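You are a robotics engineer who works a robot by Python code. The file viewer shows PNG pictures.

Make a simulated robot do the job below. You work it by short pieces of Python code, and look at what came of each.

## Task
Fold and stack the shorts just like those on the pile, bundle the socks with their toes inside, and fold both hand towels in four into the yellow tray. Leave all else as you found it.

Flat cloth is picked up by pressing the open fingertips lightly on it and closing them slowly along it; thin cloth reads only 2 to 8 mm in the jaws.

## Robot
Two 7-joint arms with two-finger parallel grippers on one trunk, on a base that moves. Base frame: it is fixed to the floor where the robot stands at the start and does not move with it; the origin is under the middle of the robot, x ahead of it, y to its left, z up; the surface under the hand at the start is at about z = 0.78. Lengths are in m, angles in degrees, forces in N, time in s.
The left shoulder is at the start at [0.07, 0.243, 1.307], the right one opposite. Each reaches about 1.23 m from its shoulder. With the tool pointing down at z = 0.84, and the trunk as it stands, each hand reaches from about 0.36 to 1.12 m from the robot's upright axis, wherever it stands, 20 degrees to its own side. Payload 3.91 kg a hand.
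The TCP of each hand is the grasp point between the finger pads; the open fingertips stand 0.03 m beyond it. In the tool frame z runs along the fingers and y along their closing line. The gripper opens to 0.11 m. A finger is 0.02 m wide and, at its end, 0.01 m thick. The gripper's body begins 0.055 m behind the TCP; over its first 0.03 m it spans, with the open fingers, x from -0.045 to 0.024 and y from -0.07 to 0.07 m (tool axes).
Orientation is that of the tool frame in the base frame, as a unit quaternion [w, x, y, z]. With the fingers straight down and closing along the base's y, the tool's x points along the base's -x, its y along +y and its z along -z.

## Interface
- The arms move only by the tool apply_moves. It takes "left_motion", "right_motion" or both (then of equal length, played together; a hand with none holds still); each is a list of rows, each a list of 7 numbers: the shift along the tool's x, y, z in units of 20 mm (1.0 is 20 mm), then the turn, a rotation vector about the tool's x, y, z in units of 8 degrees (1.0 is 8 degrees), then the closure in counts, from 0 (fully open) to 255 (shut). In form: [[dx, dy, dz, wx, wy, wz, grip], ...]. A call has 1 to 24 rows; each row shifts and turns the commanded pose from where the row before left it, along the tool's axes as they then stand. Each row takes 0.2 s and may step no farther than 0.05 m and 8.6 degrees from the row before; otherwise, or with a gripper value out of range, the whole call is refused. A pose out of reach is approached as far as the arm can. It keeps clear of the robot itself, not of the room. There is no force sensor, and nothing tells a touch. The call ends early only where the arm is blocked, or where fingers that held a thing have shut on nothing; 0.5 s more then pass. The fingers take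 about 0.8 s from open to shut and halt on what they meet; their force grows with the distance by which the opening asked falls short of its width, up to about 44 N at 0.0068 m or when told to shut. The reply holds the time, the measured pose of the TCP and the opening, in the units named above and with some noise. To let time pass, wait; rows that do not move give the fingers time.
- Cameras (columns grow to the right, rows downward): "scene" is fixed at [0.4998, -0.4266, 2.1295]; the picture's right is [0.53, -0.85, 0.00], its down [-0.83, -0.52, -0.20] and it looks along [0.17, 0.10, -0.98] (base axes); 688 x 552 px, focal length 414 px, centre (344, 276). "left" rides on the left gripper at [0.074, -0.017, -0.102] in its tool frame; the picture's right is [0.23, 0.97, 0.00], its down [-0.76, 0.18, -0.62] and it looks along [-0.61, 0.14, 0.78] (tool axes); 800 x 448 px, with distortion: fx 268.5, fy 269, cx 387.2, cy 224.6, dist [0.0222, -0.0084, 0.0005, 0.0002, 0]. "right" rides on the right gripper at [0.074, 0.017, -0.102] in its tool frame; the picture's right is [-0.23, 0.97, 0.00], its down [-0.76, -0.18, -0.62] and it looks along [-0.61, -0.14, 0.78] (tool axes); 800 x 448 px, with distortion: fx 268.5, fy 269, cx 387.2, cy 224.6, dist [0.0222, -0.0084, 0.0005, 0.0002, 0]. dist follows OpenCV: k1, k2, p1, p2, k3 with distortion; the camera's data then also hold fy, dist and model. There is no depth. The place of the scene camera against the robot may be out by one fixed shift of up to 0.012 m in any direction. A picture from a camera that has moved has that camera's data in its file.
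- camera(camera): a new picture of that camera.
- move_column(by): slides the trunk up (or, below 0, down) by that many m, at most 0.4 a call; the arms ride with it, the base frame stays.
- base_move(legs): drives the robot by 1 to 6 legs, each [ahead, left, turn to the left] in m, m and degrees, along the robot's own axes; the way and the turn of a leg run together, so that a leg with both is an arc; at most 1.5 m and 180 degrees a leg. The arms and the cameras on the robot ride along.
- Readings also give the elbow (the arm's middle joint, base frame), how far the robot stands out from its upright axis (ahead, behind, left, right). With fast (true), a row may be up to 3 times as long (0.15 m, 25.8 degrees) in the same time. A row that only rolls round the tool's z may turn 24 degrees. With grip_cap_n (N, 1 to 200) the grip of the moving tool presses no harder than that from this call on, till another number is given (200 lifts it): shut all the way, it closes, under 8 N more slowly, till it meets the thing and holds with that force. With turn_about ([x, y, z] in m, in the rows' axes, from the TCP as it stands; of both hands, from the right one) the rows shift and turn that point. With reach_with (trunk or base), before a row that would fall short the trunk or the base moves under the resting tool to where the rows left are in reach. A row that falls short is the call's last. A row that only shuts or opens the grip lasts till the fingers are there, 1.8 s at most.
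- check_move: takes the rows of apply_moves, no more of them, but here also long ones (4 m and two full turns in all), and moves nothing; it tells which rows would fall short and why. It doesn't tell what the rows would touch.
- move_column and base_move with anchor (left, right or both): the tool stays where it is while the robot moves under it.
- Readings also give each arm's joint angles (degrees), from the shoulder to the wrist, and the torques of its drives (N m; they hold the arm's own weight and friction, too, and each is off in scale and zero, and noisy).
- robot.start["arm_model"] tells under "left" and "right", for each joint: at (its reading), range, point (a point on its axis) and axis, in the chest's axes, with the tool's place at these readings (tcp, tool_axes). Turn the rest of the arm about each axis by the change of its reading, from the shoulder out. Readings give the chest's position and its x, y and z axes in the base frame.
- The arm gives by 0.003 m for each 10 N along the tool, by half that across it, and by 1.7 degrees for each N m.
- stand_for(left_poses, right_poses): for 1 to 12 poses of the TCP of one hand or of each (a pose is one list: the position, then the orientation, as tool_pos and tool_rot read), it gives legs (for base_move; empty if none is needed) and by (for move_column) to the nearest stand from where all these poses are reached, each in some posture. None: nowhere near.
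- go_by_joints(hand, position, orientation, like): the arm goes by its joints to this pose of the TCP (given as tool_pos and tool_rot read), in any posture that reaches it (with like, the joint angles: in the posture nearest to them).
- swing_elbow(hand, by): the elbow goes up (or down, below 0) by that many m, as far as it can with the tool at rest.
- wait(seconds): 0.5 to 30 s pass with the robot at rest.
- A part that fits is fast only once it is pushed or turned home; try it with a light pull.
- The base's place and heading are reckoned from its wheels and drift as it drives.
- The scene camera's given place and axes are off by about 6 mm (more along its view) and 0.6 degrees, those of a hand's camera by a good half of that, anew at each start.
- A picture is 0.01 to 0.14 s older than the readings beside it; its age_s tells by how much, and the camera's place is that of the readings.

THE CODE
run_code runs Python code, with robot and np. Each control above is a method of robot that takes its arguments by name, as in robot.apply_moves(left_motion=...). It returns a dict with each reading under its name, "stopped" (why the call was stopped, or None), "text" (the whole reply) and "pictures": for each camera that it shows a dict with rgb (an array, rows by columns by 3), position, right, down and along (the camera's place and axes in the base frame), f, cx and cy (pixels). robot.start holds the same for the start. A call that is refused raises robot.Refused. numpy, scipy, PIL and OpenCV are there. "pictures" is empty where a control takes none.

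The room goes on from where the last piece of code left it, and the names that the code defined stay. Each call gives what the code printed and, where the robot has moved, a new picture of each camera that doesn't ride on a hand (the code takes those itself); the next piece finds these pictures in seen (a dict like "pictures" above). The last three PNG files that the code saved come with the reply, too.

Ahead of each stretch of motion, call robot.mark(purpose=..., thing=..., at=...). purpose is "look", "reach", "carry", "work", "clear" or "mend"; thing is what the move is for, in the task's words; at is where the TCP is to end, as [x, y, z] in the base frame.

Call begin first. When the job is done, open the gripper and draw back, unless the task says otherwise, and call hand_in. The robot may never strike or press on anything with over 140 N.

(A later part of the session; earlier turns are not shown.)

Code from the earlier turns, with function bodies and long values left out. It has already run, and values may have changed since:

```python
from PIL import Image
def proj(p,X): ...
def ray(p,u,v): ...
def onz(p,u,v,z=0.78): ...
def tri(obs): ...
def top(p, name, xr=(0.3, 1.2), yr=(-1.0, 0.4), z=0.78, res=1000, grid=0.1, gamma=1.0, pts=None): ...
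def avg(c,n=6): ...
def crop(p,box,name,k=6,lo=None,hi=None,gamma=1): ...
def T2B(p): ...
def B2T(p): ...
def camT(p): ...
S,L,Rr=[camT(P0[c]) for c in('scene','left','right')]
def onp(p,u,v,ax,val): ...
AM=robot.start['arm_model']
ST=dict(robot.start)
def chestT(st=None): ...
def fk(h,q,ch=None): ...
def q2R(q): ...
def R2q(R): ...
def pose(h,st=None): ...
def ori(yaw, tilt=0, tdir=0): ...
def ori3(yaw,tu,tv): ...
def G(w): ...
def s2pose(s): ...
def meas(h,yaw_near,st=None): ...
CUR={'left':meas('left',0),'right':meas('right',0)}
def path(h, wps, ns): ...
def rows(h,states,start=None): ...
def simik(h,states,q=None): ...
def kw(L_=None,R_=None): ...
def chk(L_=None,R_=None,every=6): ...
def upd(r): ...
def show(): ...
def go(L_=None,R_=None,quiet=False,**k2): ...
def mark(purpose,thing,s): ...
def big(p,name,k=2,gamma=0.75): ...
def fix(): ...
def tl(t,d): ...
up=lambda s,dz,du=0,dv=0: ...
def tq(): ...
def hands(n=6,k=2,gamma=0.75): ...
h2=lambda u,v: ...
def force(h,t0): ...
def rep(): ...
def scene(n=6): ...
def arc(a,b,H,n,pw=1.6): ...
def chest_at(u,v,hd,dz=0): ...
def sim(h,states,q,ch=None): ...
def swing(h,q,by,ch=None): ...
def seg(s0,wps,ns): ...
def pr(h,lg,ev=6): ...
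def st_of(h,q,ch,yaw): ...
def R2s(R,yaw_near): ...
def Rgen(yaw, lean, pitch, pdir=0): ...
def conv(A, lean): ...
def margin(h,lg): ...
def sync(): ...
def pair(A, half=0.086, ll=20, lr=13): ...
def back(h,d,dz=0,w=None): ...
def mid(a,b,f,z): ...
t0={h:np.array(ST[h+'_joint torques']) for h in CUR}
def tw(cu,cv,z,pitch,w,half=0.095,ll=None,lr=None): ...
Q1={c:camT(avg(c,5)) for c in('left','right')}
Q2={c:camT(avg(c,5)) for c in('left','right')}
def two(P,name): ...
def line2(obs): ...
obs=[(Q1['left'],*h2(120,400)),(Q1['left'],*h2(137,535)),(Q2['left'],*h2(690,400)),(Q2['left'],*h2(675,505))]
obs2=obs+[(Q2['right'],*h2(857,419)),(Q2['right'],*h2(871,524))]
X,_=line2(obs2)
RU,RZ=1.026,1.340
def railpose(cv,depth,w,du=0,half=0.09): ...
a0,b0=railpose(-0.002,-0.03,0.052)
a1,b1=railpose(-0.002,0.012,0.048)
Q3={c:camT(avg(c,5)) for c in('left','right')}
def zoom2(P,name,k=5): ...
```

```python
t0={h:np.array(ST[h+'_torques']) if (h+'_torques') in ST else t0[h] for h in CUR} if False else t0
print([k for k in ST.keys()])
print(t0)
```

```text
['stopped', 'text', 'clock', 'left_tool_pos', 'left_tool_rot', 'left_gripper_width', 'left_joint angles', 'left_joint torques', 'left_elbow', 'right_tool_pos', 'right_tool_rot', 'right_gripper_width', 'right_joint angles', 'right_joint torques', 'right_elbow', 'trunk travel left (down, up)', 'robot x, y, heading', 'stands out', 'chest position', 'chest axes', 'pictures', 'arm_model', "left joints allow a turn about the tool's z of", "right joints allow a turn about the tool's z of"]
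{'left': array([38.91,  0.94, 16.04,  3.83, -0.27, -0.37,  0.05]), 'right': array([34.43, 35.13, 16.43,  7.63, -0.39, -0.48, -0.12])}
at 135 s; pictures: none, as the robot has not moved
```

```python
t0={h:np.array(ST[h+'_joint torques']) for h in CUR}
a2,b2=railpose(-0.002,0.012,0.0)
mark('reach','grey hand towel on the rail',a2)
L=np.array([a2]);R=np.array([b2])
r=go(L,R,grip_cap_n=8)
print(r['text'][:600]);rep()
cs=hands(3)
```

```text
left tip [  1.0312   0.0874   1.3289  86.7676  21.3475 -18.7      0.0213] err mm [ 0.7 -0.6  0. ] elbow [0.61 0.52 1.43] q [106.  40. -90.  85. -85.  73. -40.]
right tip [  1.0319  -0.091    1.3286 -86.8914  21.6423  16.3548   0.0216] err mm [ 1.4  1.  -0.3] elbow [ 0.6  -0.45  1.31] q [  88.   21.  -60.   77. -104.   90.  -48.]
clock: 137.7
left_tool_pos: [1.0179, -0.121, 1.3553]
left_tool_rot: [-0.003, -0.587, 0.771, -0.245]
left_gripper_width: 0.0213
left_joint angles: [106.2, 39.5, -89.9, 85.2, -84.6, 73.1, -39.9]
left_joint torques: [41.53, -2.45, 16.33, 0.23, -0.3, -0.78, -0.08]
left_elbow: [0.709, 0.383, 1.429]
right_tool_pos: [0.9769, -0.3128, 1.3553]
right_tool_rot: [0.063, 0.74, 0.631, 0.226]
right_gripper_width: 0.0216
right_joint angles: [88.2, 21.4, -60.2, 76.6, -103.8, 90.5, -48.1]
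right_joint torques: [65.4, -0.07, 14.93, 5.02, -0.17, -0.5, -0.14]
right_elbow: [0.492, -0.564, 1.308]
left joints allow a 
left cmd z 1.3289 meas z 1.3289 err [ 0.7 -0.6  0. ] F [ 1.5 -1.3  0.4] w 0.0213
right cmd z 1.3289 meas z 1.3286 err [ 1.4  1.  -0.3] F [ 1.3 -0.7  0.2] w 0.0216
at 138 s; pictures: scene, a.png, b.png
```

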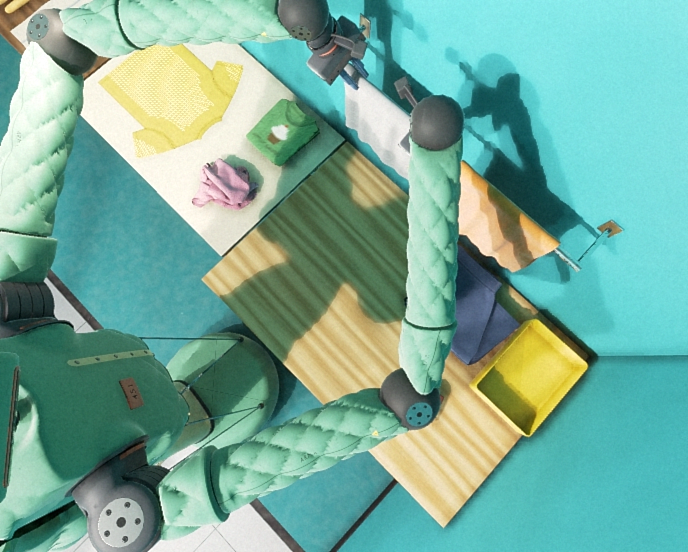

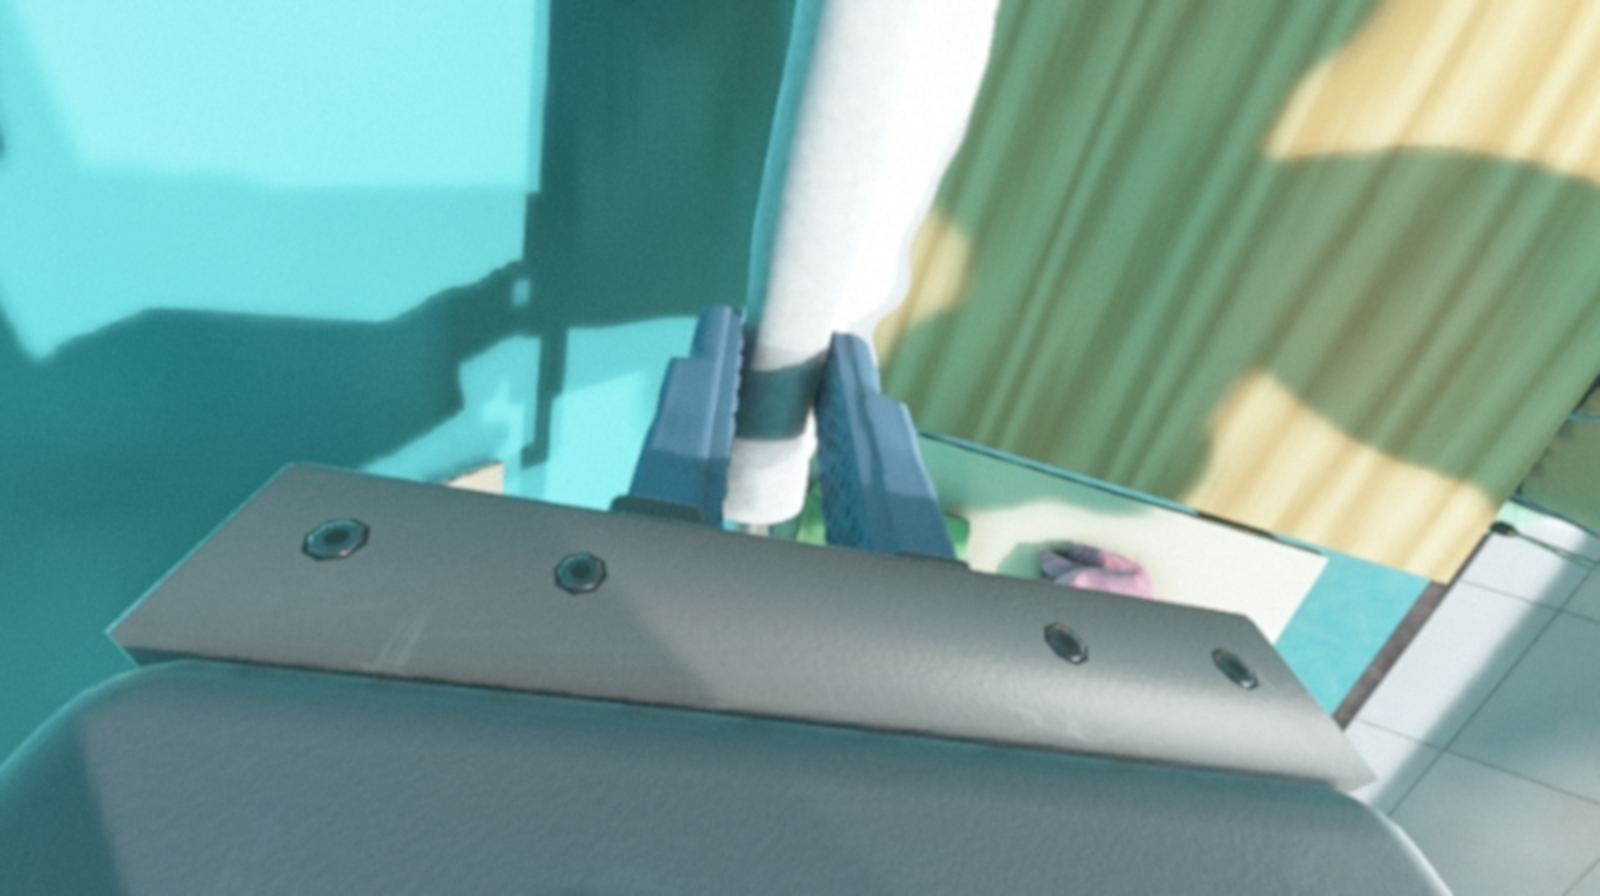

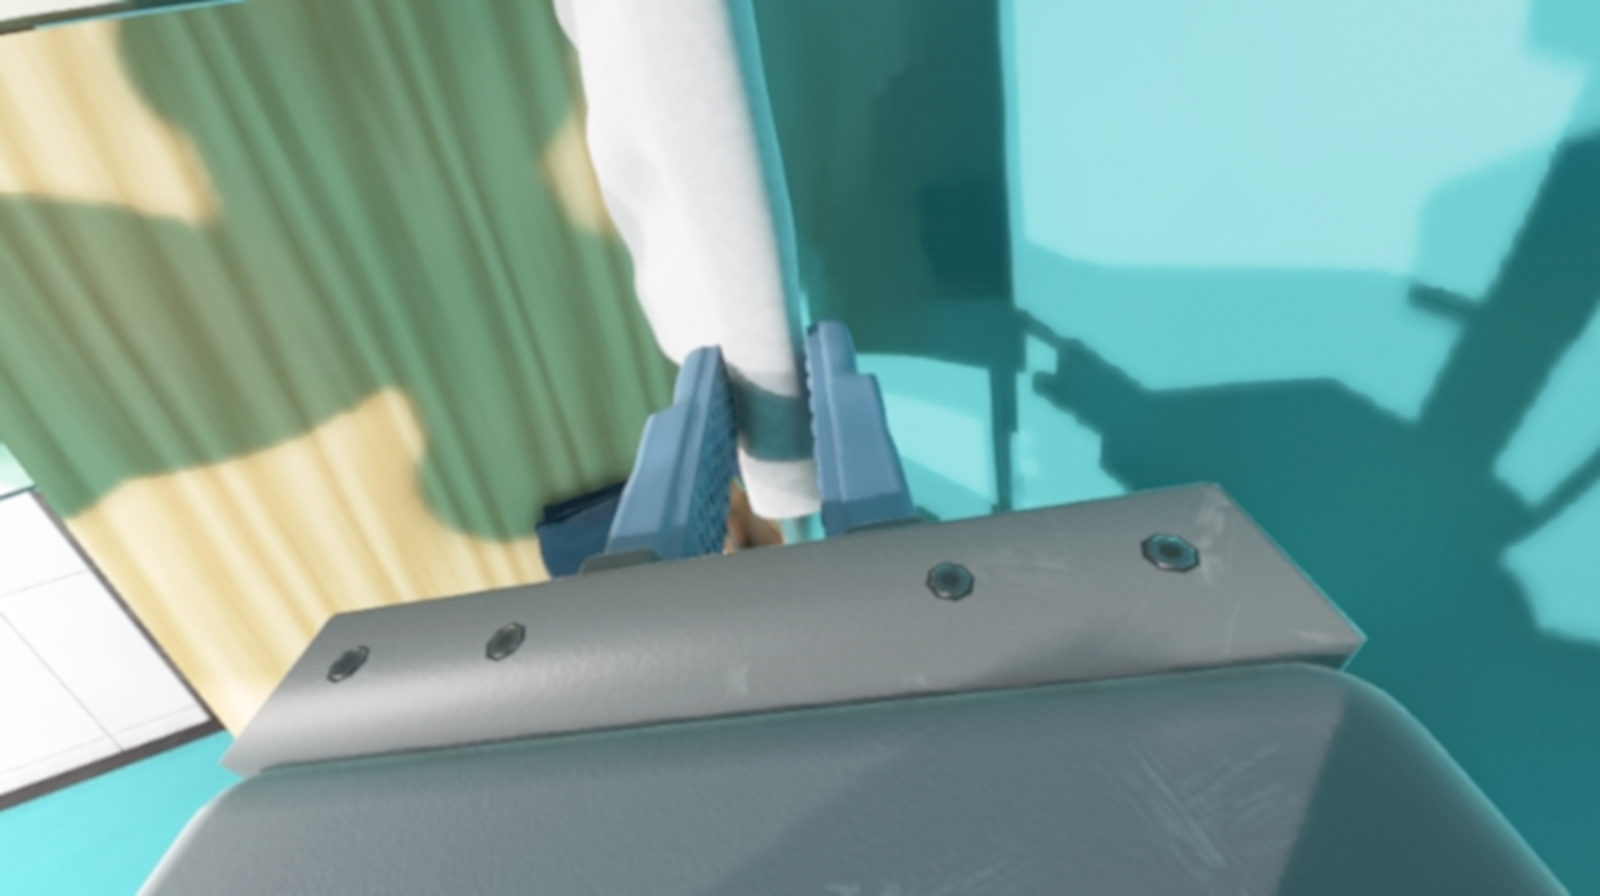

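```python
ds=np.r_[np.linspace(0.012,0.002,4)[1:],np.linspace(0.002,-0.018,14)[1:]]
P=[railpose(-0.002,d,0.0,du=0.0005) for d in ds]
L=np.array([p[0] for p in P]);R=np.array([p[1] for p in P])
mark('work','draw the grey hand towel off the rail',L[-1])
r=go(L,R);rep()
cs=hands(3)
```

```text
left tip [  1.0208   0.0875   1.3571  86.696   21.3099 -18.5385   0.0132] err mm [ 1.  -0.5  0.4] elbow [0.61 0.53 1.44] q [108.  40. -89.  86. -84.  75. -40.]
right tip [  1.0195  -0.0917   1.3568 -86.8018  21.2331  16.2342   0.007 ] err mm [-0.2  0.3  0.1] elbow [ 0.6  -0.45  1.32] q [  90.   22.  -60.   77. -102.   92.  -47.]
left cmd z 1.3567 meas z 1.3571 err [ 1.  -0.5  0.4] F [-0.1  0.4 -0.3] w 0.0132
right cmd z 1.3567 meas z 1.3568 err [-0.2  0.3  0.1] F [-2.8 -1.  -0.7] w 0.007
at 143 s; pictures: scene, a.png, b.png
```

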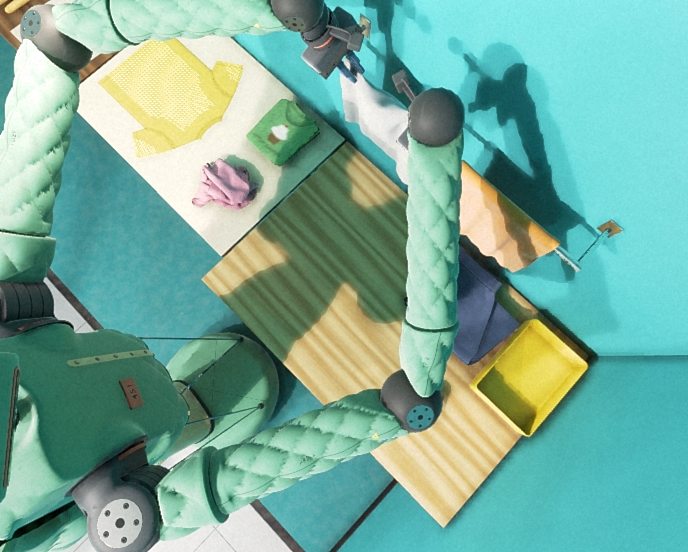

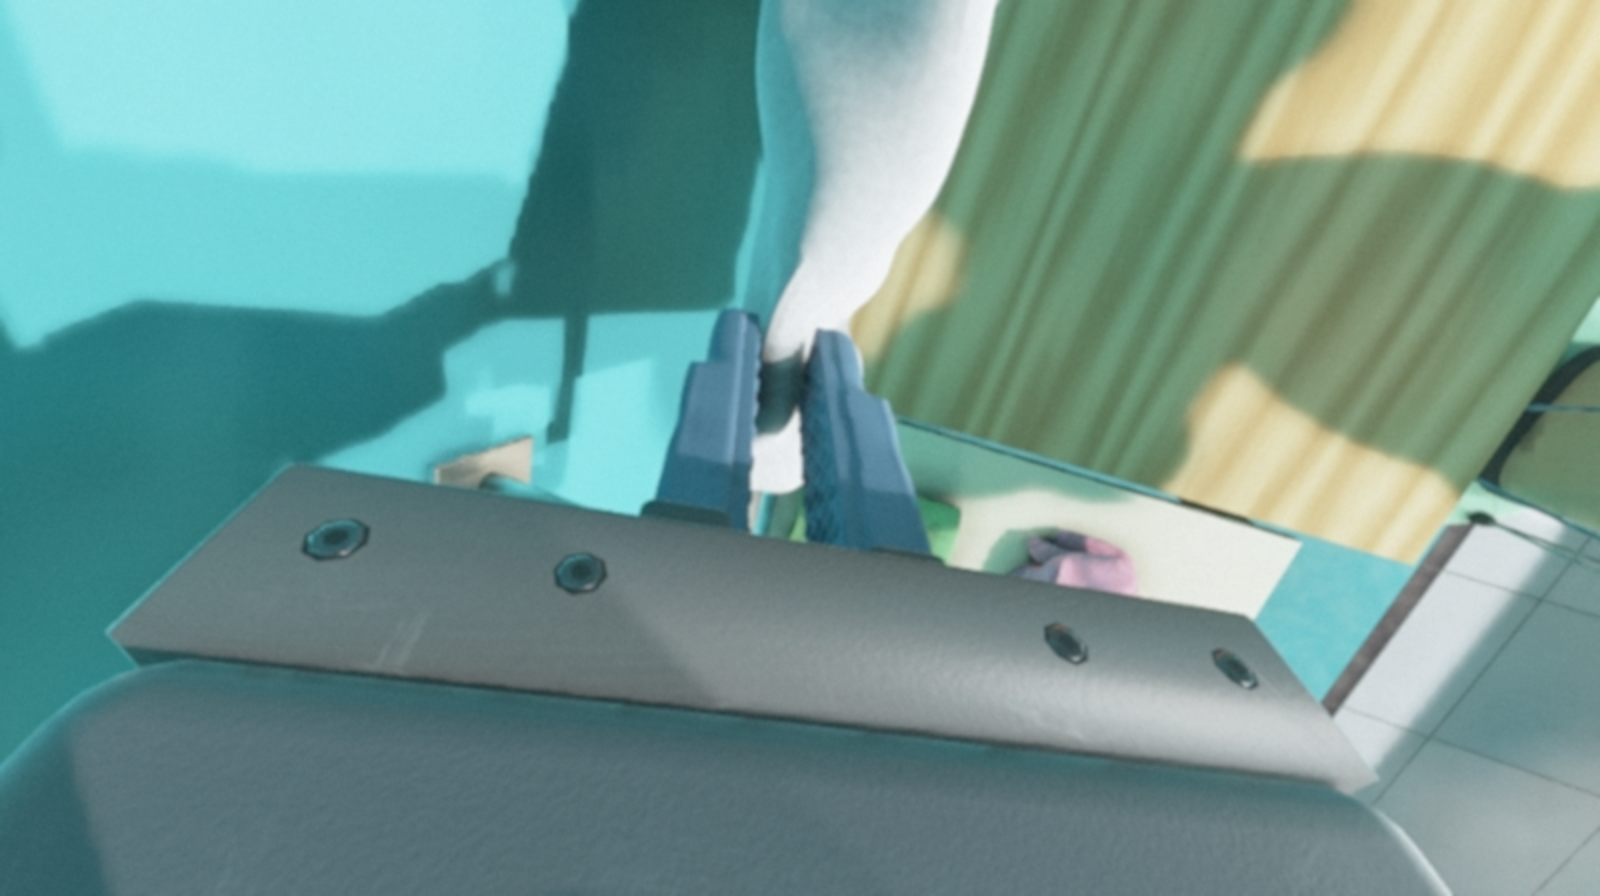

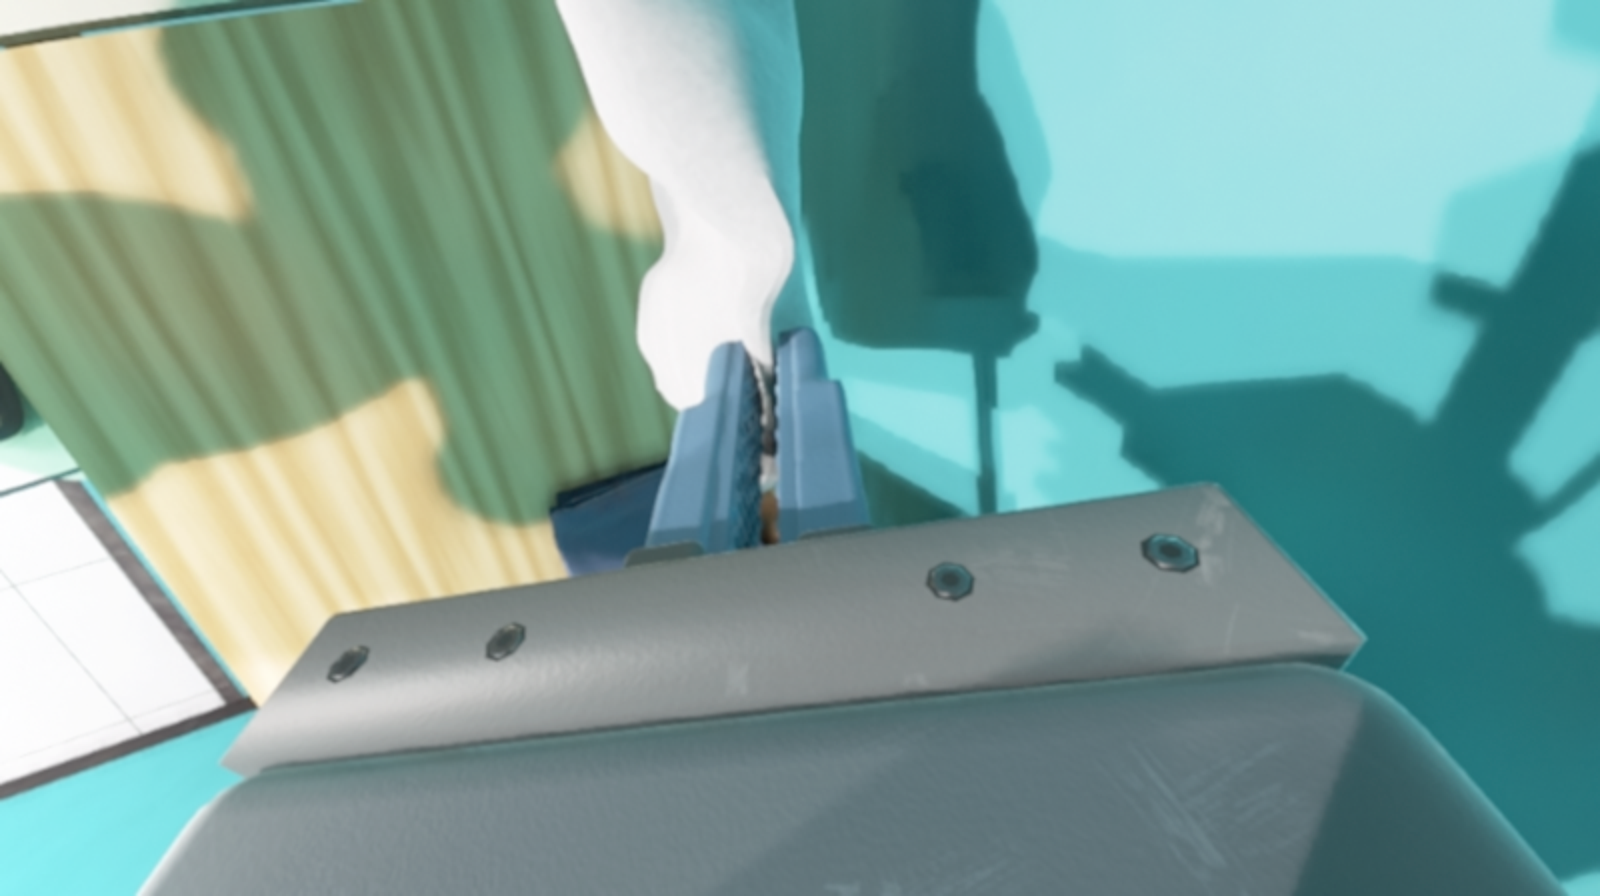

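```python
cv=-0.002;cl=-0.04
W=[tw(0.992,cv,1.42,26,0,0.091),tw(0.93,cv,1.485,36,0,0.092),tw(0.85,-0.012,1.46,36,0,0.092),tw(0.83,-0.03,1.25,24,0,0.092),tw(0.85,cl,1.03,20,0,0.092)]
ns=[4,4,4,6,6]
L1=path('left',[w[0] for w in W],ns);R1=path('right',[w[1] for w in W],ns)
chk(L1,R1,4)
```

```text
left_motion 24 max step 0.04232061523317082 3.3483808693803696
right_motion 24 max step 0.042314075565541696 3.348347859123421
every row is in reach
left 3 [111.  40. -88.  88. -85.  76. -38.] [0.61 0.53 1.46] 0.0
left 7 [116.  44. -87.  98. -90.  75. -32.] [0.57 0.57 1.49] 0.0
left 11 [117.  47. -87. 110. -91.  76. -23.] [0.55 0.59 1.48] 0.0
left 15 [111.  48. -90. 115. -93.  72. -18.] [0.57 0.6  1.44] 0.0
left 19 [102.  48. -96. 117. -99.  66. -15.] [0.59 0.6  1.37] 0.0
left 23 [  92.   46. -101.  113. -108.   58.  -14.] [0.6  0.58 1.31] 0.0
right 3 [  92.   23.  -58.   80. -102.   93.  -46.] [ 0.6  -0.46  1.35] 0.0
right 7 [  94.   27.  -56.   92. -105.   92.  -41.] [ 0.58 -0.49  1.36] 0.0
right 11 [  92.   33.  -54.  105. -104.   94.  -34.] [ 0.55 -0.54  1.34] 0.0
right 15 [  83.   37.  -57.  110. -103.   92.  -32.] [ 0.53 -0.56  1.27] 0.0
right 19 [  73.   39.  -61.  112. -107.   86.  -33.] [ 0.5  -0.58  1.2 ] 0.0
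right 23 [  65.   40.  -66.  108. -114.   78.  -36.] [ 0.48 -0.58  1.13] 0.0
at 143 s; pictures: scene
```

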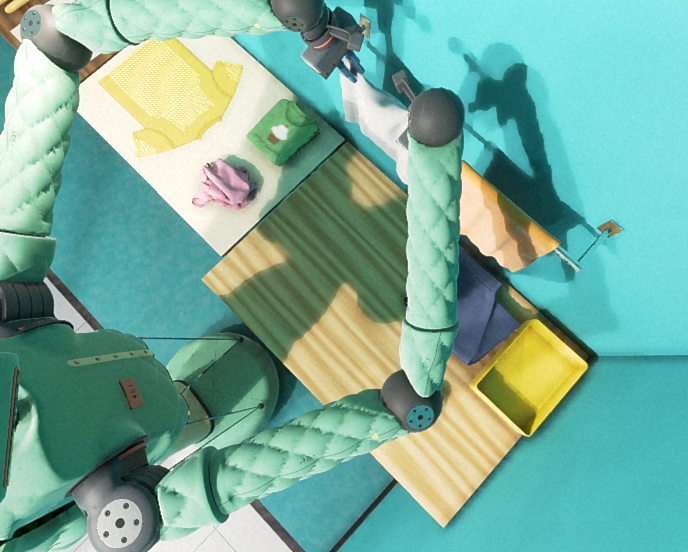

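```python
W=[tw(1.014,cv,1.37,22,0,0.09),tw(0.985,cv,1.43,27,0,0.091),tw(0.925,cv,1.485,36,0,0.092),tw(0.85,-0.012,1.45,34,0,0.092),tw(0.835,-0.03,1.27,24,0,0.092),tw(0.85,cl,1.06,20,0,0.092)]
ns=[2,3,4,4,5,6]
L1=path('left',[w[0] for w in W],ns);R1=path('right',[w[1] for w in W],ns)
chk(L1,R1,0)
mark('carry','grey hand towel, halved, to the table',L1[-1])
r=go(L1,R1,grip_cap_n=200)
cs=hands(3)
```

```text
left_motion 24 max step 0.042729883566240495 2.975010352676887
right_motion 24 max step 0.042723690524991004 2.9749908554367117
every row is in reach
left tip [  0.8517   0.0502   1.0601  86.741   19.256  -18.5938   0.007 ] err mm [ 1.7 -1.8  0.1] elbow [0.59 0.58 1.33] q [  94.   47. -100.  114. -106.   60.  -15.]
right tip [  0.8514  -0.1315   1.0602 -87.0306  19.589   16.2896   0.0045] err mm [1.4 0.5 0.2] elbow [ 0.48 -0.58  1.15] q [  67.   39.  -65.  109. -112.   80.  -35.]
at 150 s; pictures: scene, a.png, b.png
```

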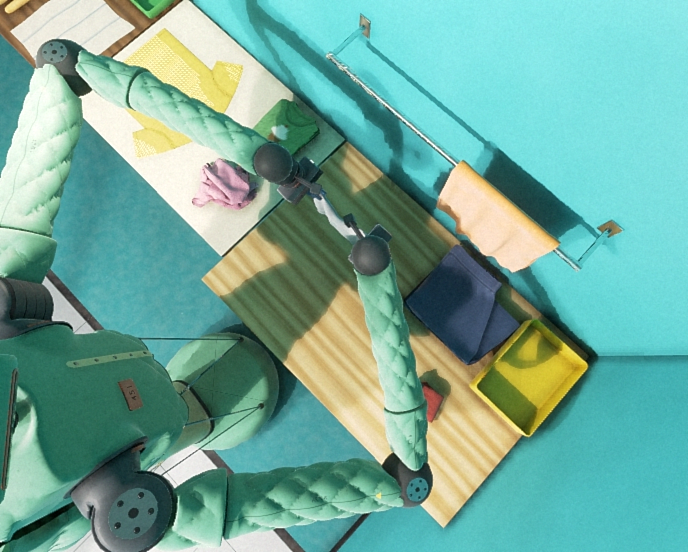

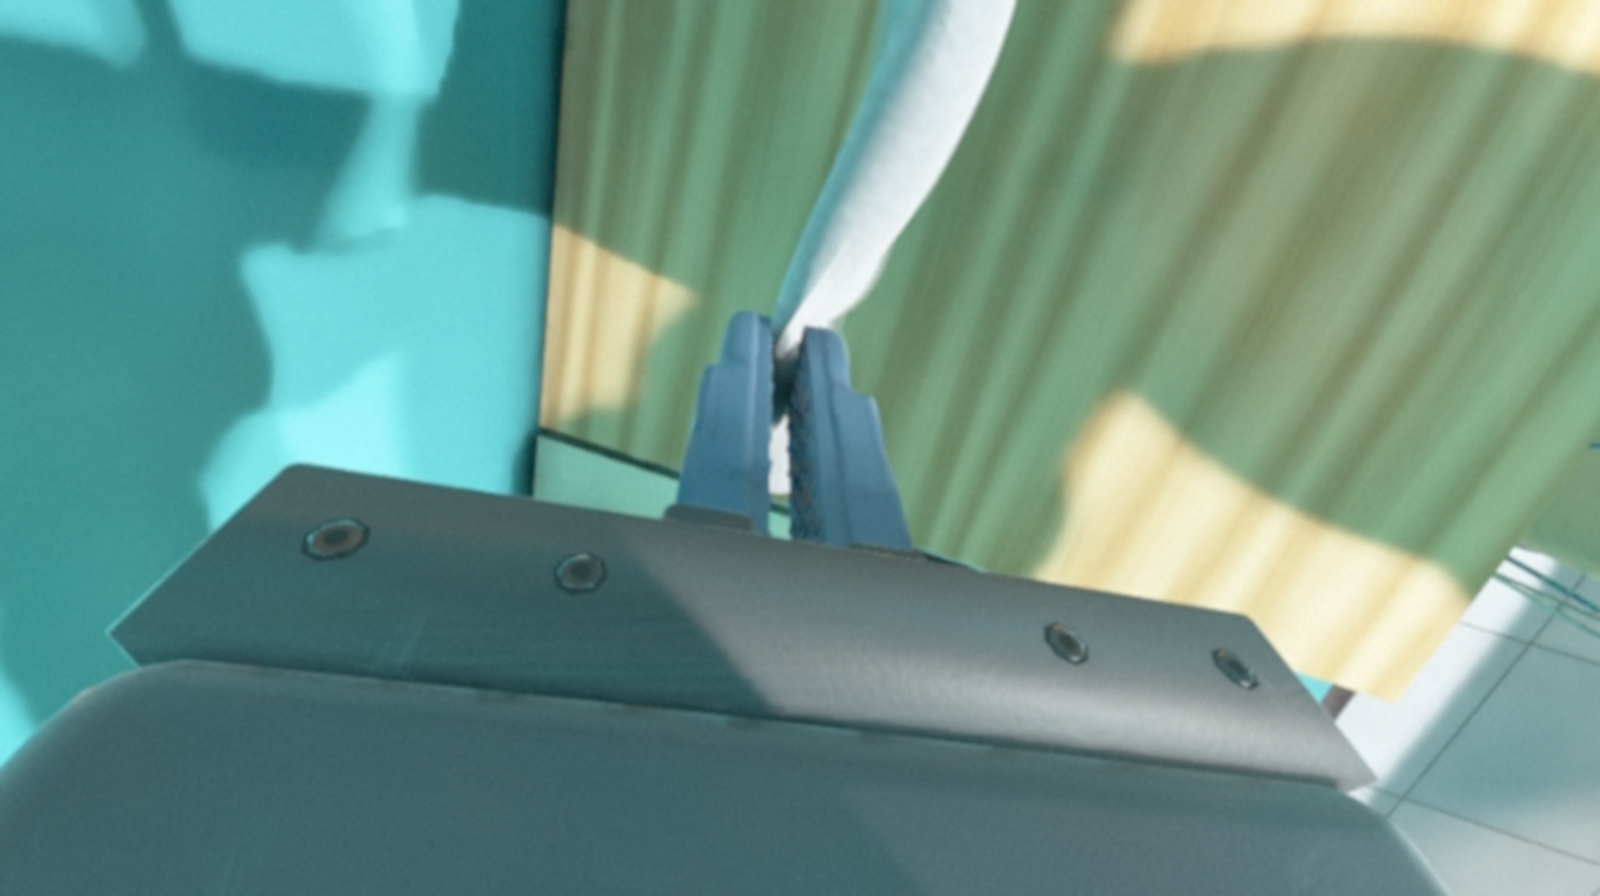

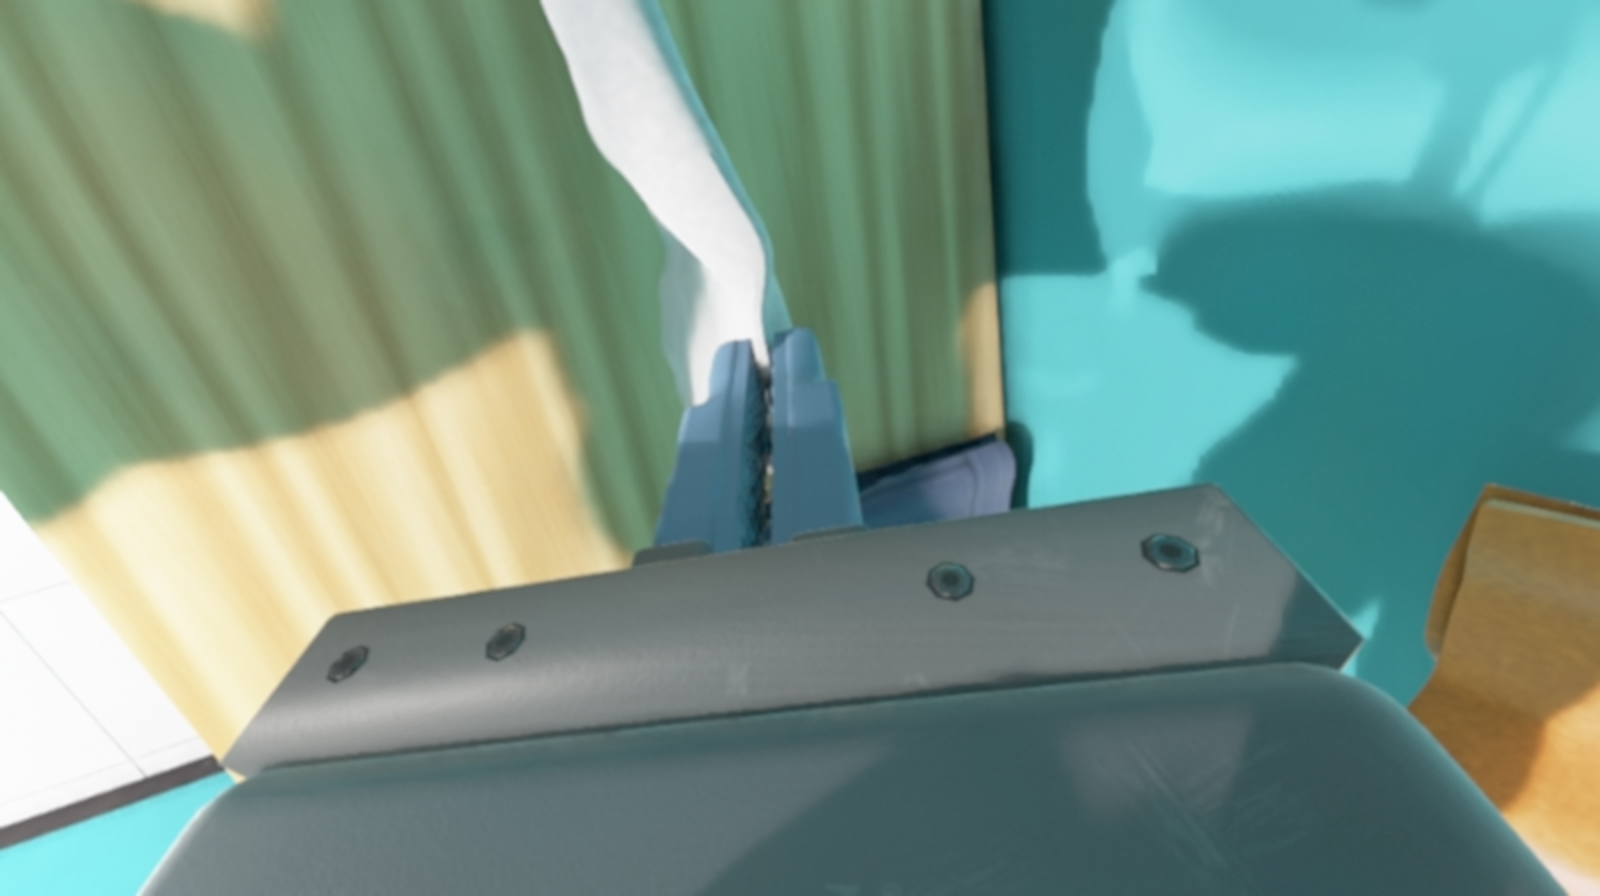

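```python
for h,pts in (('left',[(795,335),(830,250),(870,170),(910,90),(945,5)]),('right',[(762,350),(755,260),(720,190),(680,110),(630,5)])):
    for z in (1.07,):
        print(h,[onz(cs[h],*h2(*p),z).round(3) for p in pts])
p=scene(4)
crop(p,(280,140,420,280),'c.png',6) if False else None
```

```text
left [array([0.846, 0.038, 1.07 ]), array([0.843, 0.017, 1.07 ]), array([ 0.838, -0.001,  1.07 ]), array([ 0.834, -0.017,  1.07 ]), array([ 0.831, -0.033,  1.07 ])]
right [array([ 0.847, -0.124,  1.07 ]), array([ 0.851, -0.103,  1.07 ]), array([ 0.846, -0.086,  1.07 ]), array([ 0.842, -0.069,  1.07 ]), array([ 0.837, -0.05 ,  1.07 ])]
at 151 s; pictures: none, as the robot has not moved
```

```python
W=[tw(0.842,cl,1.01,22,0,0.094),tw(0.80,cl,0.962,27,0,0.094),tw(0.735,cl,0.897,35,0,0.094),tw(0.665,cl,0.832,44,0,0.094),tw(0.61,cl,0.803,48,0,0.094)]
ns=[3,4,5,5,5]
L1=path('left',[w[0] for w in W],ns);R1=path('right',[w[1] for w in W],ns)
chk(L1,R1,6)
def lowest(s):
    R=ori3(*s[3:6]);P=[]
    for x in(-0.045,0.024):
        for y in(-0.07,0.07):
            for z in(-0.085,-0.115): P.append(s[:3]+R@np.array([x,y,z]))
    F=[s[:3]+R@np.array([x,y,0]) for x in(-.01,.01) for y in(-s[6]/2-.01,s[6]/2+.01)]
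    return round(min(p[2] for p in P),4),round(min(p[2] for p in F),4)
print(lowest(L1[-1]),lowest(R1[-1]))
```

```text
left_motion 22 max step 0.02156394009555689 2.0131245909082716
right_motion 22 max step 0.02157461299410859 2.0131133457997334
left hand would fall short: row 15, 16, 17, 18, 19, 20, 21, 22 (row 15: joint 5 at its end (1 is at the shoulder); short by 0.01 m and 1.0 degrees; another posture of the arm reaches the last pose; with reach_with the robot looks for a place from which the rows are in reach)
right hand would fall short: row 18, 19, 20, 21, 22 (row 18: joint 5 at its end (1 is at the shoulder); short by 0.01 m and 1.0 degrees; another posture of the arm reaches the last pose; with reach_with the robot looks for a place from which the rows are in reach)
left 5 [  87.   47. -103.  119. -124.   56.   -6.] [0.59 0.59 1.27] 0.0
left 11 [  77.   49. -106.  127. -152.   60.    9.] [0.57 0.6  1.21] 0.0
left 17 [  60.   49. -104.  132. -164.   69.   14.] [0.53 0.61 1.1 ] 0.0943
left 21 [  66.   45. -118.  135. -164.   75.   24.] [0.56 0.58 1.12] 0.1499
right 5 [  59.   43.  -67.  114. -124.   72.  -33.] [ 0.44 -0.6   1.1 ] 0.0
right 11 [  48.   48.  -71.  124. -144.   64.  -26.] [ 0.37 -0.63  1.06] 0.0
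right 17 [  28.   50.  -65.  129. -164.   58.  -23.] [ 0.26 -0.63  0.98] 0.0351
right 21 [  -6.   32.  -31.  131. -164.   59.  -55.] [ 0.07 -0.5   0.84] 0.045
(np.float64(0.7958), np.float64(0.7935)) (np.float64(0.7974), np.float64(0.7937))
at 151 s; pictures: scene
```

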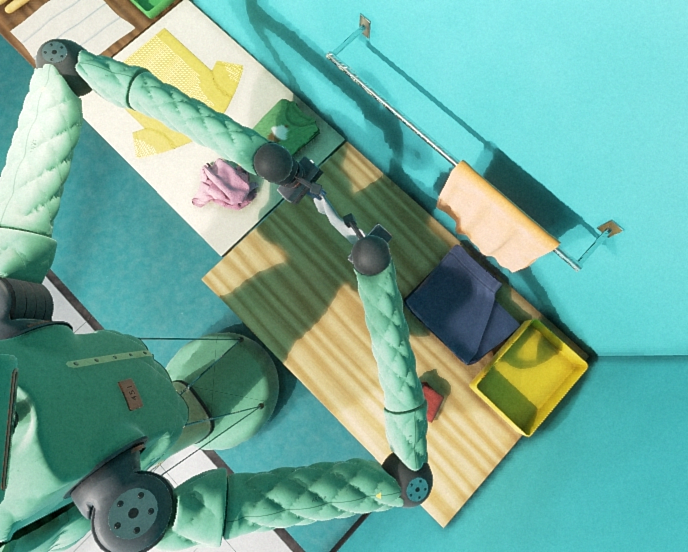

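```python
print({h:AM[h]['range'] for h in CUR})
def laydown(ue,pe,cl,half=0.094):
    return [tw(ue+0.238,cl,1.025,21,0,half),tw(ue+0.19,cl,0.962,21+(pe-21)*0.25,0,half),tw(ue+0.125,cl,0.897,21+(pe-21)*0.55,0,half),tw(ue+0.055,cl,0.832,21+(pe-21)*0.85,0,half),tw(ue,cl,0.800,pe,0,half)]
for ue in (0.66,0.70,0.74,0.78):
  for pe in (35,45):
    for cl_ in (-0.04,):
        W=laydown(ue,pe,cl_);W.append(tw(ue-0.04,cl_,0.82,pe-5,0,0.094));ns=[4,4,5,5,5,3]
        print(ue,pe,cl_)
        for i,h in enumerate(('left','right')):
            S_=path(h,[w[i] for w in W],ns);lg=sim(h,S_,ST[h+'_joint angles']);print('  ',h,margin(h,lg),lg[-4][0].round())
```

```text
{'left': [[-66.0, 170.0], [-23.0, 147.0], [-147.0, 147.0], [2.0, 144.0], [-164.0, 164.0], [-115.0, 115.0], [-172.0, 172.0]], 'right': [[-66.0, 170.0], [-23.0, 147.0], [-147.0, 147.0], [2.0, 144.0], [-164.0, 164.0], [-115.0, 115.0], [-172.0, 172.0]]}
0.66 35 -0.04
   left margin [ 77.  67.  39.  11.   0.  50. 153.] elbow zmin 1.12 vmin 0.57 err 0.017 maxdq 4 [  64.   48. -107.  128. -164.   63.   14.]
   right margin [104.  60.  73.  14.   7.  36. 131.] elbow zmin 1.02 vmin -0.65 err 0.000 maxdq 3 [  38.   50.  -74.  125. -157.   59.  -22.]
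0.66 45 -0.04
   left margin [ 77.  67.  41.  10.   0.  45. 153.] elbow zmin 1.05 vmin 0.57 err 0.101 maxdq 5 [  51.   49.  -95.  129. -164.   67.    8.]
   right margin [ 81.  60.  75.  12.   0.  36. 131.] elbow zmin 0.93 vmin -0.63 err 0.035 maxdq 6 [  21.   46.  -58.  126. -164.   57.  -30.]
0.7 35 -0.04
   left margin [ 77.  65.  40.  15.   0.  54. 148.] elbow zmin 1.14 vmin 0.55 err 0.000 maxdq 4 [  67.   47. -107.  124. -164.   59.   12.]
   right margin [103.  57.  74.  18.  10.  36. 128.] elbow zmin 1.02 vmin -0.64 err 0.000 maxdq 4 [  40.   48.  -73.  121. -154.   58.  -24.]
0.7 45 -0.04
   left margin [ 77.  65.  42.  14.   0.  48. 148.] elbow zmin 1.04 vmin 0.55 err 0.081 maxdq 5 [  51.   49.  -92.  126. -164.   64.    5.]
   right margin [ 93.  57.  76.  16.   0.  36. 128.] elbow zmin 0.96 vmin -0.62 err 0.022 maxdq 4 [  30.   47.  -65.  122. -164.   55.  -26.]
0.74 35 -0.04
   left margin [ 77.  63.  41.  19.   4.  57. 143.] elbow zmin 1.14 vmin 0.53 err 0.000 maxdq 6 [  68.   47. -106.  120. -160.   56.   10.]
   right margin [102.  54.  75.  22.  13.  36. 124.] elbow zmin 1.02 vmin -0.63 err 0.000 maxdq 6 [  42.   46.  -72.  117. -151.   57.  -27.]
0.74 45 -0.04
   left margin [ 77.  63.  43.  18.   0.  51. 143.] elbow zmin 1.05 vmin 0.53 err 0.063 maxdq 6 [  53.   48.  -92.  122. -164.   60.    4.]
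   right margin [101.  54.  76.  20.   0.  36. 124.] elbow zmin 0.99 vmin -0.62 err 0.007 maxdq 6 [  36.   46.  -70.  118. -164.   53.  -24.]
0.78 35 -0.04
   left margin [ 77.  61.  42.  23.   7.  57. 139.] elbow zmin 1.15 vmin 0.51 err 0.000 maxdq 8 [  69.   46. -105.  116. -157.   53.    7.]
   right margin [101.  51.  75.  27.  16.  37. 120.] elbow zmin 1.02 vmin -0.61 err 0.000 maxdq 9 [  44.   44.  -72.  112. -148.   56.  -30.]
0.78 45 -0.04
   left margin [ 77.  61.  43.  22.   0.  54. 139.] elbow zmin 1.07 vmin 0.51 err 0.046 maxdq 8 [  56.   47.  -93.  117. -164.   57.    4.]
   right margin [101.  51.  77.  25.   2.  37. 120.] elbow zmin 1.00 vmin -0.62 err 0.000 maxdq 9 [  39.   44.  -70.  114. -162.   51.  -26.]
at 151 s; pictures: none, as the robot has not moved
```

```python
def two_(rows_,half,ll=18,lr=16):
    a,b=pair(rows_,half,ll,lr);b[:,2]+=0.001;return a,b
def simseq(A,B,ns,q=None,s0=None,show_=True):
    out={}
    for h,Wp in (('left',A),('right',B)):
        S_=seg(CUR[h] if s0 is None else s0[h],Wp,ns);lg=sim(h,S_,ST[h+'_joint angles'] if q is None else q[h]);out[h]=lg
        if show_:
            print('  ',h,margin(h,lg))
            for i in np.cumsum(ns)-1: print('      ',S_[i][:4].round(2),lg[i][0].round(),lg[i][1].round(2),round(lg[i][2],3))
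    return out
for ue,pe,cl_ in ((0.72,32,-0.04),):
  for sg in (1,-1):
    W=laydown(ue,pe,cl_);W.append(tw(ue-0.04,cl_,0.81,pe-4,0,0.094));ns=[4,4,5,5,5,3]
    A=[w[0] for w in W];B=[w[1] for w in W]
    cu=ue+0.09
    a,b=two_([[cu-0.07,cl_,0.87,45,10,0.05],[cu,cl_,0.82,0,0,0.05],[cu,cl_,0.783,0,0,0.05],[cu,cl_,0.92,0,0,0],[cu,cl_+sg*0.12,0.80,0,sg*35,0],[cu,cl_+sg*0.16,0.81,0,sg*30,0]],0.08)
    print('sg',sg)
    simseq(A+list(a),B+list(b),ns+[8,8,3,6,8,3])
```

```text
sg 1
   left margin [77. 40. 34. 18.  6. 34. 16.] elbow zmin 1.15 vmin 0.33 err 0.000 maxdq 15
       [ 0.96  0.05  1.02 86.64] [  91.   41. -100.   98. -102.   55.  -26.] [0.63 0.54 1.3 ] 0.0
       [ 0.91  0.05  0.96 86.18] [  87.   43. -103.  105. -114.   52.  -17.] [0.61 0.56 1.27] 0.0
       [ 0.84  0.05  0.9  85.64] [  82.   45. -105.  112. -130.   51.   -6.] [0.6  0.58 1.23] 0.0
       [ 0.78  0.05  0.83 85.08] [  74.   46. -106.  118. -147.   53.    4.] [0.58 0.58 1.18] 0.0
       [ 0.72  0.05  0.8  84.8 ] [  69.   47. -107.  122. -157.   56.   10.] [0.56 0.59 1.15] 0.0
       [ 0.68  0.05  0.81 85.48] [  69.   48. -107.  126. -154.   59.   10.] [0.56 0.6  1.15] 0.0
       [ 0.8   0.02  0.87 43.41] [  87.   38. -111.  101.  -83.   52.  -72.] [0.64 0.52 1.27] 0.0
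       [ 0.89 -0.04  0.82 -0.  ] [  83.   18. -110.   70.  -73.   77. -126.] [0.69 0.34 1.23] 0.0
       [ 0.89 -0.04  0.78 -0.  ] [  81.   17. -111.   67.  -74.   75. -127.] [0.69 0.33 1.2 ] 0.0
       [ 0.89 -0.04  0.92 -0.  ] [  89.   20. -108.   75.  -71.   81. -123.] [0.7  0.36 1.28] 0.0
       [ 0.89  0.08  0.8  -5.72] [  71.   38.  -95.   76.  -60.   63. -156.] [0.61 0.52 1.15] 0.0
       [ 0.89  0.12  0.81 -4.86] [  73.   40.  -98.   78.  -62.   66. -153.] [0.61 0.54 1.17] 0.0
   right margin [100.  26.  52.  20.  10.   0.  96.] elbow zmin 0.90 vmin -0.63 err 0.014 maxdq 8
       [  0.96  -0.13   1.02 -87.02] [  67.   33.  -66.   92. -113.   75.  -46.] [ 0.52 -0.53  1.14] 0.0
       [  0.91  -0.13   0.96 -86.61] [  62.   36.  -67.   99. -119.   70.  -42.] [ 0.48 -0.56  1.1 ] 0.0
       [  0.84  -0.13   0.9  -86.13] [  55.   41.  -69.  107. -129.   65.  -37.] [ 0.43 -0.58  1.07] 0.0
       [  0.78  -0.13   0.83 -85.63] [  47.   44.  -72.  114. -140.   60.  -31.] [ 0.38 -0.6   1.04] 0.0
       [  0.72  -0.13   0.8  -85.38] [  42.   47.  -73.  119. -148.   59.  -27.] [ 0.34 -0.62  1.02] 0.0
       [  0.68  -0.13   0.81 -85.99] [  42.   48.  -73.  123. -145.   62.  -26.] [ 0.33 -0.63  1.03] 0.0
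       [   0.68   -0.1     0.87 -133.59] [  42.   37.  -64.  123. -140.   92.   18.] [ 0.39 -0.55  0.98] 0.0
       [   0.73   -0.04    0.82 -180.  ] [  36.   24.  -57.  111. -150.   99.   56.] [ 0.4  -0.44  0.91] 0.0
       [   0.73   -0.04    0.78 -180.  ] [  34.   24.  -58.  109. -151.   96.   55.] [ 0.39 -0.44  0.9 ] 0.0
       [   0.73   -0.04    0.92 -180.  ] [  40.   22.  -54.  116. -144.  108.   57.] [ 0.44 -0.44  0.93] 0.0
       [   0.73    0.08    0.8  -174.93] [  61.    5.  -94.   92. -142.  115.   74.] [ 0.58 -0.29  1.04] 0.005
       [   0.73    0.12    0.81 -175.69] [  61.    3.  -93.   91. -140.  113.   76.] [ 0.58 -0.26  1.04] 0.0
sg -1
   left margin [77.  7. 24. 18.  6. 12. 45.] elbow zmin 1.15 vmin 0.03 err 0.000 maxdq 15
       [ 0.96  0.05  1.02 86.64] [  91.   41. -100.   98. -102.   55.  -26.] [0.63 0.54 1.3 ] 0.0
       [ 0.91  0.05  0.96 86.18] [  87.   43. -103.  105. -114.   52.  -17.] [0.61 0.56 1.27] 0.0
       [ 0.84  0.05  0.9  85.64] [  82.   45. -105.  112. -130.   51.   -6.] [0.6  0.58 1.23] 0.0
       [ 0.78  0.05  0.83 85.08] [  74.   46. -106.  118. -147.   53.    4.] [0.58 0.58 1.18] 0.0
       [ 0.72  0.05  0.8  84.8 ] [  69.   47. -107.  122. -157.   56.   10.] [0.56 0.59 1.15] 0.0
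       [ 0.68  0.05  0.81 85.48] [  69.   48. -107.  126. -154.   59.   10.] [0.56 0.6  1.15] 0.0
       [ 0.8   0.02  0.87 43.41] [  87.   38. -111.  101.  -83.   52.  -72.] [0.64 0.52 1.27] 0.0
       [ 0.89 -0.04  0.82 -0.  ] [  83.   18. -110.   70.  -73.   77. -126.] [0.69 0.34 1.23] 0.0
       [ 0.89 -0.04  0.78 -0.  ] [  81.   17. -111.   67.  -74.   75. -127.] [0.69 0.33 1.2 ] 0.0
       [ 0.89 -0.04  0.92 -0.  ] [  89.   20. -108.   75.  -71.   81. -123.] [0.7  0.36 1.28] 0.0
       [ 0.89 -0.16  0.8   5.72] [  78.  -13. -123.   33.  -76.  103. -122.] [0.65 0.05 1.18] 0.0
       [ 0.89 -0.2   0.81  4.86] [  78.  -16. -121.   29.  -75.  101. -124.] [0.63 0.03 1.18] 0.0
   right margin [ 85.  45.  74.  20.  13.   7. 115.] elbow zmin 0.89 vmin -0.63 err 0.000 maxdq 8
       [  0.96  -0.13   1.02 -87.02] [  67.   33.  -66.   92. -113.   75.  -46.] [ 0.52 -0.53  1.14] 0.0
       [  0.91  -0.13   0.96 -86.61] [  62.   36.  -67.   99. -119.   70.  -42.] [ 0.48 -0.56  1.1 ] 0.0
       [  0.84  -0.13   0.9  -86.13] [  55.   41.  -69.  107. -129.   65.  -37.] [ 0.43 -0.58  1.07] 0.0
       [  0.78  -0.13   0.83 -85.63] [  47.   44.  -72.  114. -140.   60.  -31.] [ 0.38 -0.6   1.04] 0.0
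       [  0.72  -0.13   0.8  -85.38] [  42.   47.  -73.  119. -148.   59.  -27.] [ 0.34 -0.62  1.02] 0.0
       [  0.68  -0.13   0.81 -85.99] [  42.   48.  -73.  123. -145.   62.  -26.] [ 0.33 -0.63  1.03] 0.0
       [   0.68   -0.1     0.87 -133.59] [  42.   37.  -64.  123. -140.   92.   18.] [ 0.39 -0.55  0.98] 0.0
       [   0.73   -0.04    0.82 -180.  ] [  36.   24.  -57.  111. -150.   99.   56.] [ 0.4  -0.44  0.91] 0.0
       [   0.73   -0.04    0.78 -180.  ] [  34.   24.  -58.  109. -151.   96.   55.] [ 0.39 -0.44  0.9 ] 0.0
       [   0.73   -0.04    0.92 -180.  ] [  40.   22.  -54.  116. -144.  108.   57.] [ 0.44 -0.44  0.93] 0.0
       [   0.73   -0.16    0.8  -185.07] [  19.   36.  -35.  111. -120.   69.   38.] [ 0.25 -0.54  0.89] 0.0
       [   0.73   -0.2     0.81 -184.31] [  20.   40.  -35.  112. -121.   72.   38.] [ 0.25 -0.57  0.91] 0.0
at 151 s; pictures: none, as the robot has not moved
```

```python
def plan(c,psi,pe,ll2,lr2,sg=-1,show_=False):
    c=np.array(c);d=np.array([np.cos(np.radians(psi-90)),np.sin(np.radians(psi-90))]);e=np.array([-d[1],d[0]])
    f=lambda t,z,p:[*(c+t*d),z,psi,p,0]
    a,b=two_([f(0.238,1.025,21),f(0.19,0.962,21+(pe-21)*.25),f(0.125,0.897,21+(pe-21)*.55),f(0.055,0.832,21+(pe-21)*.85),f(0,0.8,pe),f(-0.04,0.81,pe-4)],0.094)
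    m=c+0.09*d;p2=psi-90
    a2,b2=two_([[*(m-0.06*d),0.87,psi-45,10,0.05],[*m,0.82,p2,0,0.05],[*m,0.783,p2,0,0.05],[*m,0.92,p2,0,0],[*(m+sg*0.12*e),0.80,p2,sg*30,0],[*(m+sg*0.16*e),0.81,p2,sg*26,0]],0.08,ll2,lr2)
    o=simseq(list(a)+list(a2),list(b)+list(b2),[4,4,5,5,5,3,8,8,3,6,8,3],show_=show_)
    return o
for c,psi,ll2,lr2,sg in (((0.72,-0.04),90,12,22,-1),((0.72,0.0),90,12,22,-1),((0.76,0.0),90,12,22,-1),((0.74,-0.04),90,12,22,1),((0.74,-0.06),105,15,19,-1),((0.74,-0.08),105,15,19,1),((0.74,-0.10),120,17,17,1),((0.74,-0.10),120,17,17,-1)):
    o=plan(c,psi,32,ll2,lr2,sg);print(c,psi,ll2,lr2,sg)
    for h in o: print('    ',h,margin(h,o[h]))
```

```text
(0.72, -0.04) 90 12 22 -1
     left margin [77. 12. 26. 18.  6. 20. 50.] elbow zmin 1.15 vmin 0.07 err 0.000 maxdq 13
     right margin [ 85.  46.  74.  20.   6.   9. 115.] elbow zmin 0.89 vmin -0.63 err 0.000 maxdq 7
(0.72, 0.0) 90 12 22 -1
     left margin [77. 17. 26. 17.  6. 21. 48.] elbow zmin 1.15 vmin 0.12 err 0.000 maxdq 13
     right margin [ 85.  41.  72.  21.   4.   8. 115.] elbow zmin 0.87 vmin -0.60 err 0.000 maxdq 7
(0.76, 0.0) 90 12 22 -1
     left margin [77. 14. 26. 21. 10. 20. 44.] elbow zmin 1.16 vmin 0.09 err 0.000 maxdq 13
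     right margin [ 88.  41.  73.  25.   6.  10. 117.] elbow zmin 0.88 vmin -0.59 err 0.000 maxdq 8
(0.74, -0.04) 90 12 22 1
     left margin [77. 40. 34. 20.  8. 37. 22.] elbow zmin 1.15 vmin 0.33 err 0.000 maxdq 13
     right margin [ 99.  27.  67.  22.   0.   0. 110.] elbow zmin 0.89 vmin -0.62 err 0.003 maxdq 7
(0.74, -0.06) 105 15 19 -1
     left margin [77.  2. 27.  2.  5. 13. 43.] elbow zmin 1.14 vmin -0.01 err 0.004 maxdq 14
     right margin [ 95.  50.  76.  26.  17.  16. 107.] elbow zmin 0.92 vmin -0.64 err 0.000 maxdq 9
(0.74, -0.08) 105 15 19 1
     left margin [77. 42. 35. 20.  5. 38. 40.] elbow zmin 1.14 vmin 0.34 err 0.000 maxdq 14
     right margin [101.  34.  66.  26.   0.   3. 106.] elbow zmin 0.93 vmin -0.65 err 0.000 maxdq 9
(0.74, -0.1) 120 17 17 1
     left margin [76. 46. 34. 22.  9. 30. 62.] elbow zmin 1.14 vmin 0.39 err 0.000 maxdq 14
     right margin [99. 41. 64. 27.  0.  8. 90.] elbow zmin 0.94 vmin -0.65 err 0.000 maxdq 14
(0.74, -0.1) 120 17 17 -1
     left margin [76.  0. 28.  0.  9.  6. 38.] elbow zmin 1.10 vmin -0.03 err 0.152 maxdq 28
     right margin [99. 47. 79. 28. 27. 23. 90.] elbow zmin 0.96 vmin -0.65 err 0.000 maxdq 14
at 151 s; pictures: none, as the robot has not moved
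```

```python
cl=-0.01;ue=0.715
W=laydown(ue,31,cl);ns=[5,4,5,5,5]
L1=path('left',[w[0] for w in W],ns);R1=path('right',[w[1] for w in W],ns)
c=robot.check_move(**kw(L1,R1));print(c['text']);print(lowest(L1[-1]),lowest(R1[-1]))
if 'every row' in c['text']:
    mark('carry','grey hand towel, halved, laid on the table',L1[-1])
    r=go(L1,R1)
    cs=hands(3)
```

```text
every row is in reach
(np.float64(0.8213), np.float64(0.7922)) (np.float64(0.8234), np.float64(0.7925))
left tip [  0.7162   0.0813   0.7998  85.2899  29.9655 -19.0022   0.007 ] err mm [ 1.2 -2.7 -0.2] elbow [0.54 0.61 1.16] q [  68.   51. -106.  124. -157.   54.    8.]
right tip [  0.7145  -0.1044   0.8007 -85.4394  29.9677  16.7219   0.0045] err mm [-0.5 -0.4  0.7] elbow [ 0.36 -0.6   1.01] q [  43.   44.  -74.  119. -149.   62.  -25.]
at 157 s; pictures: scene, a.png, b.png
```

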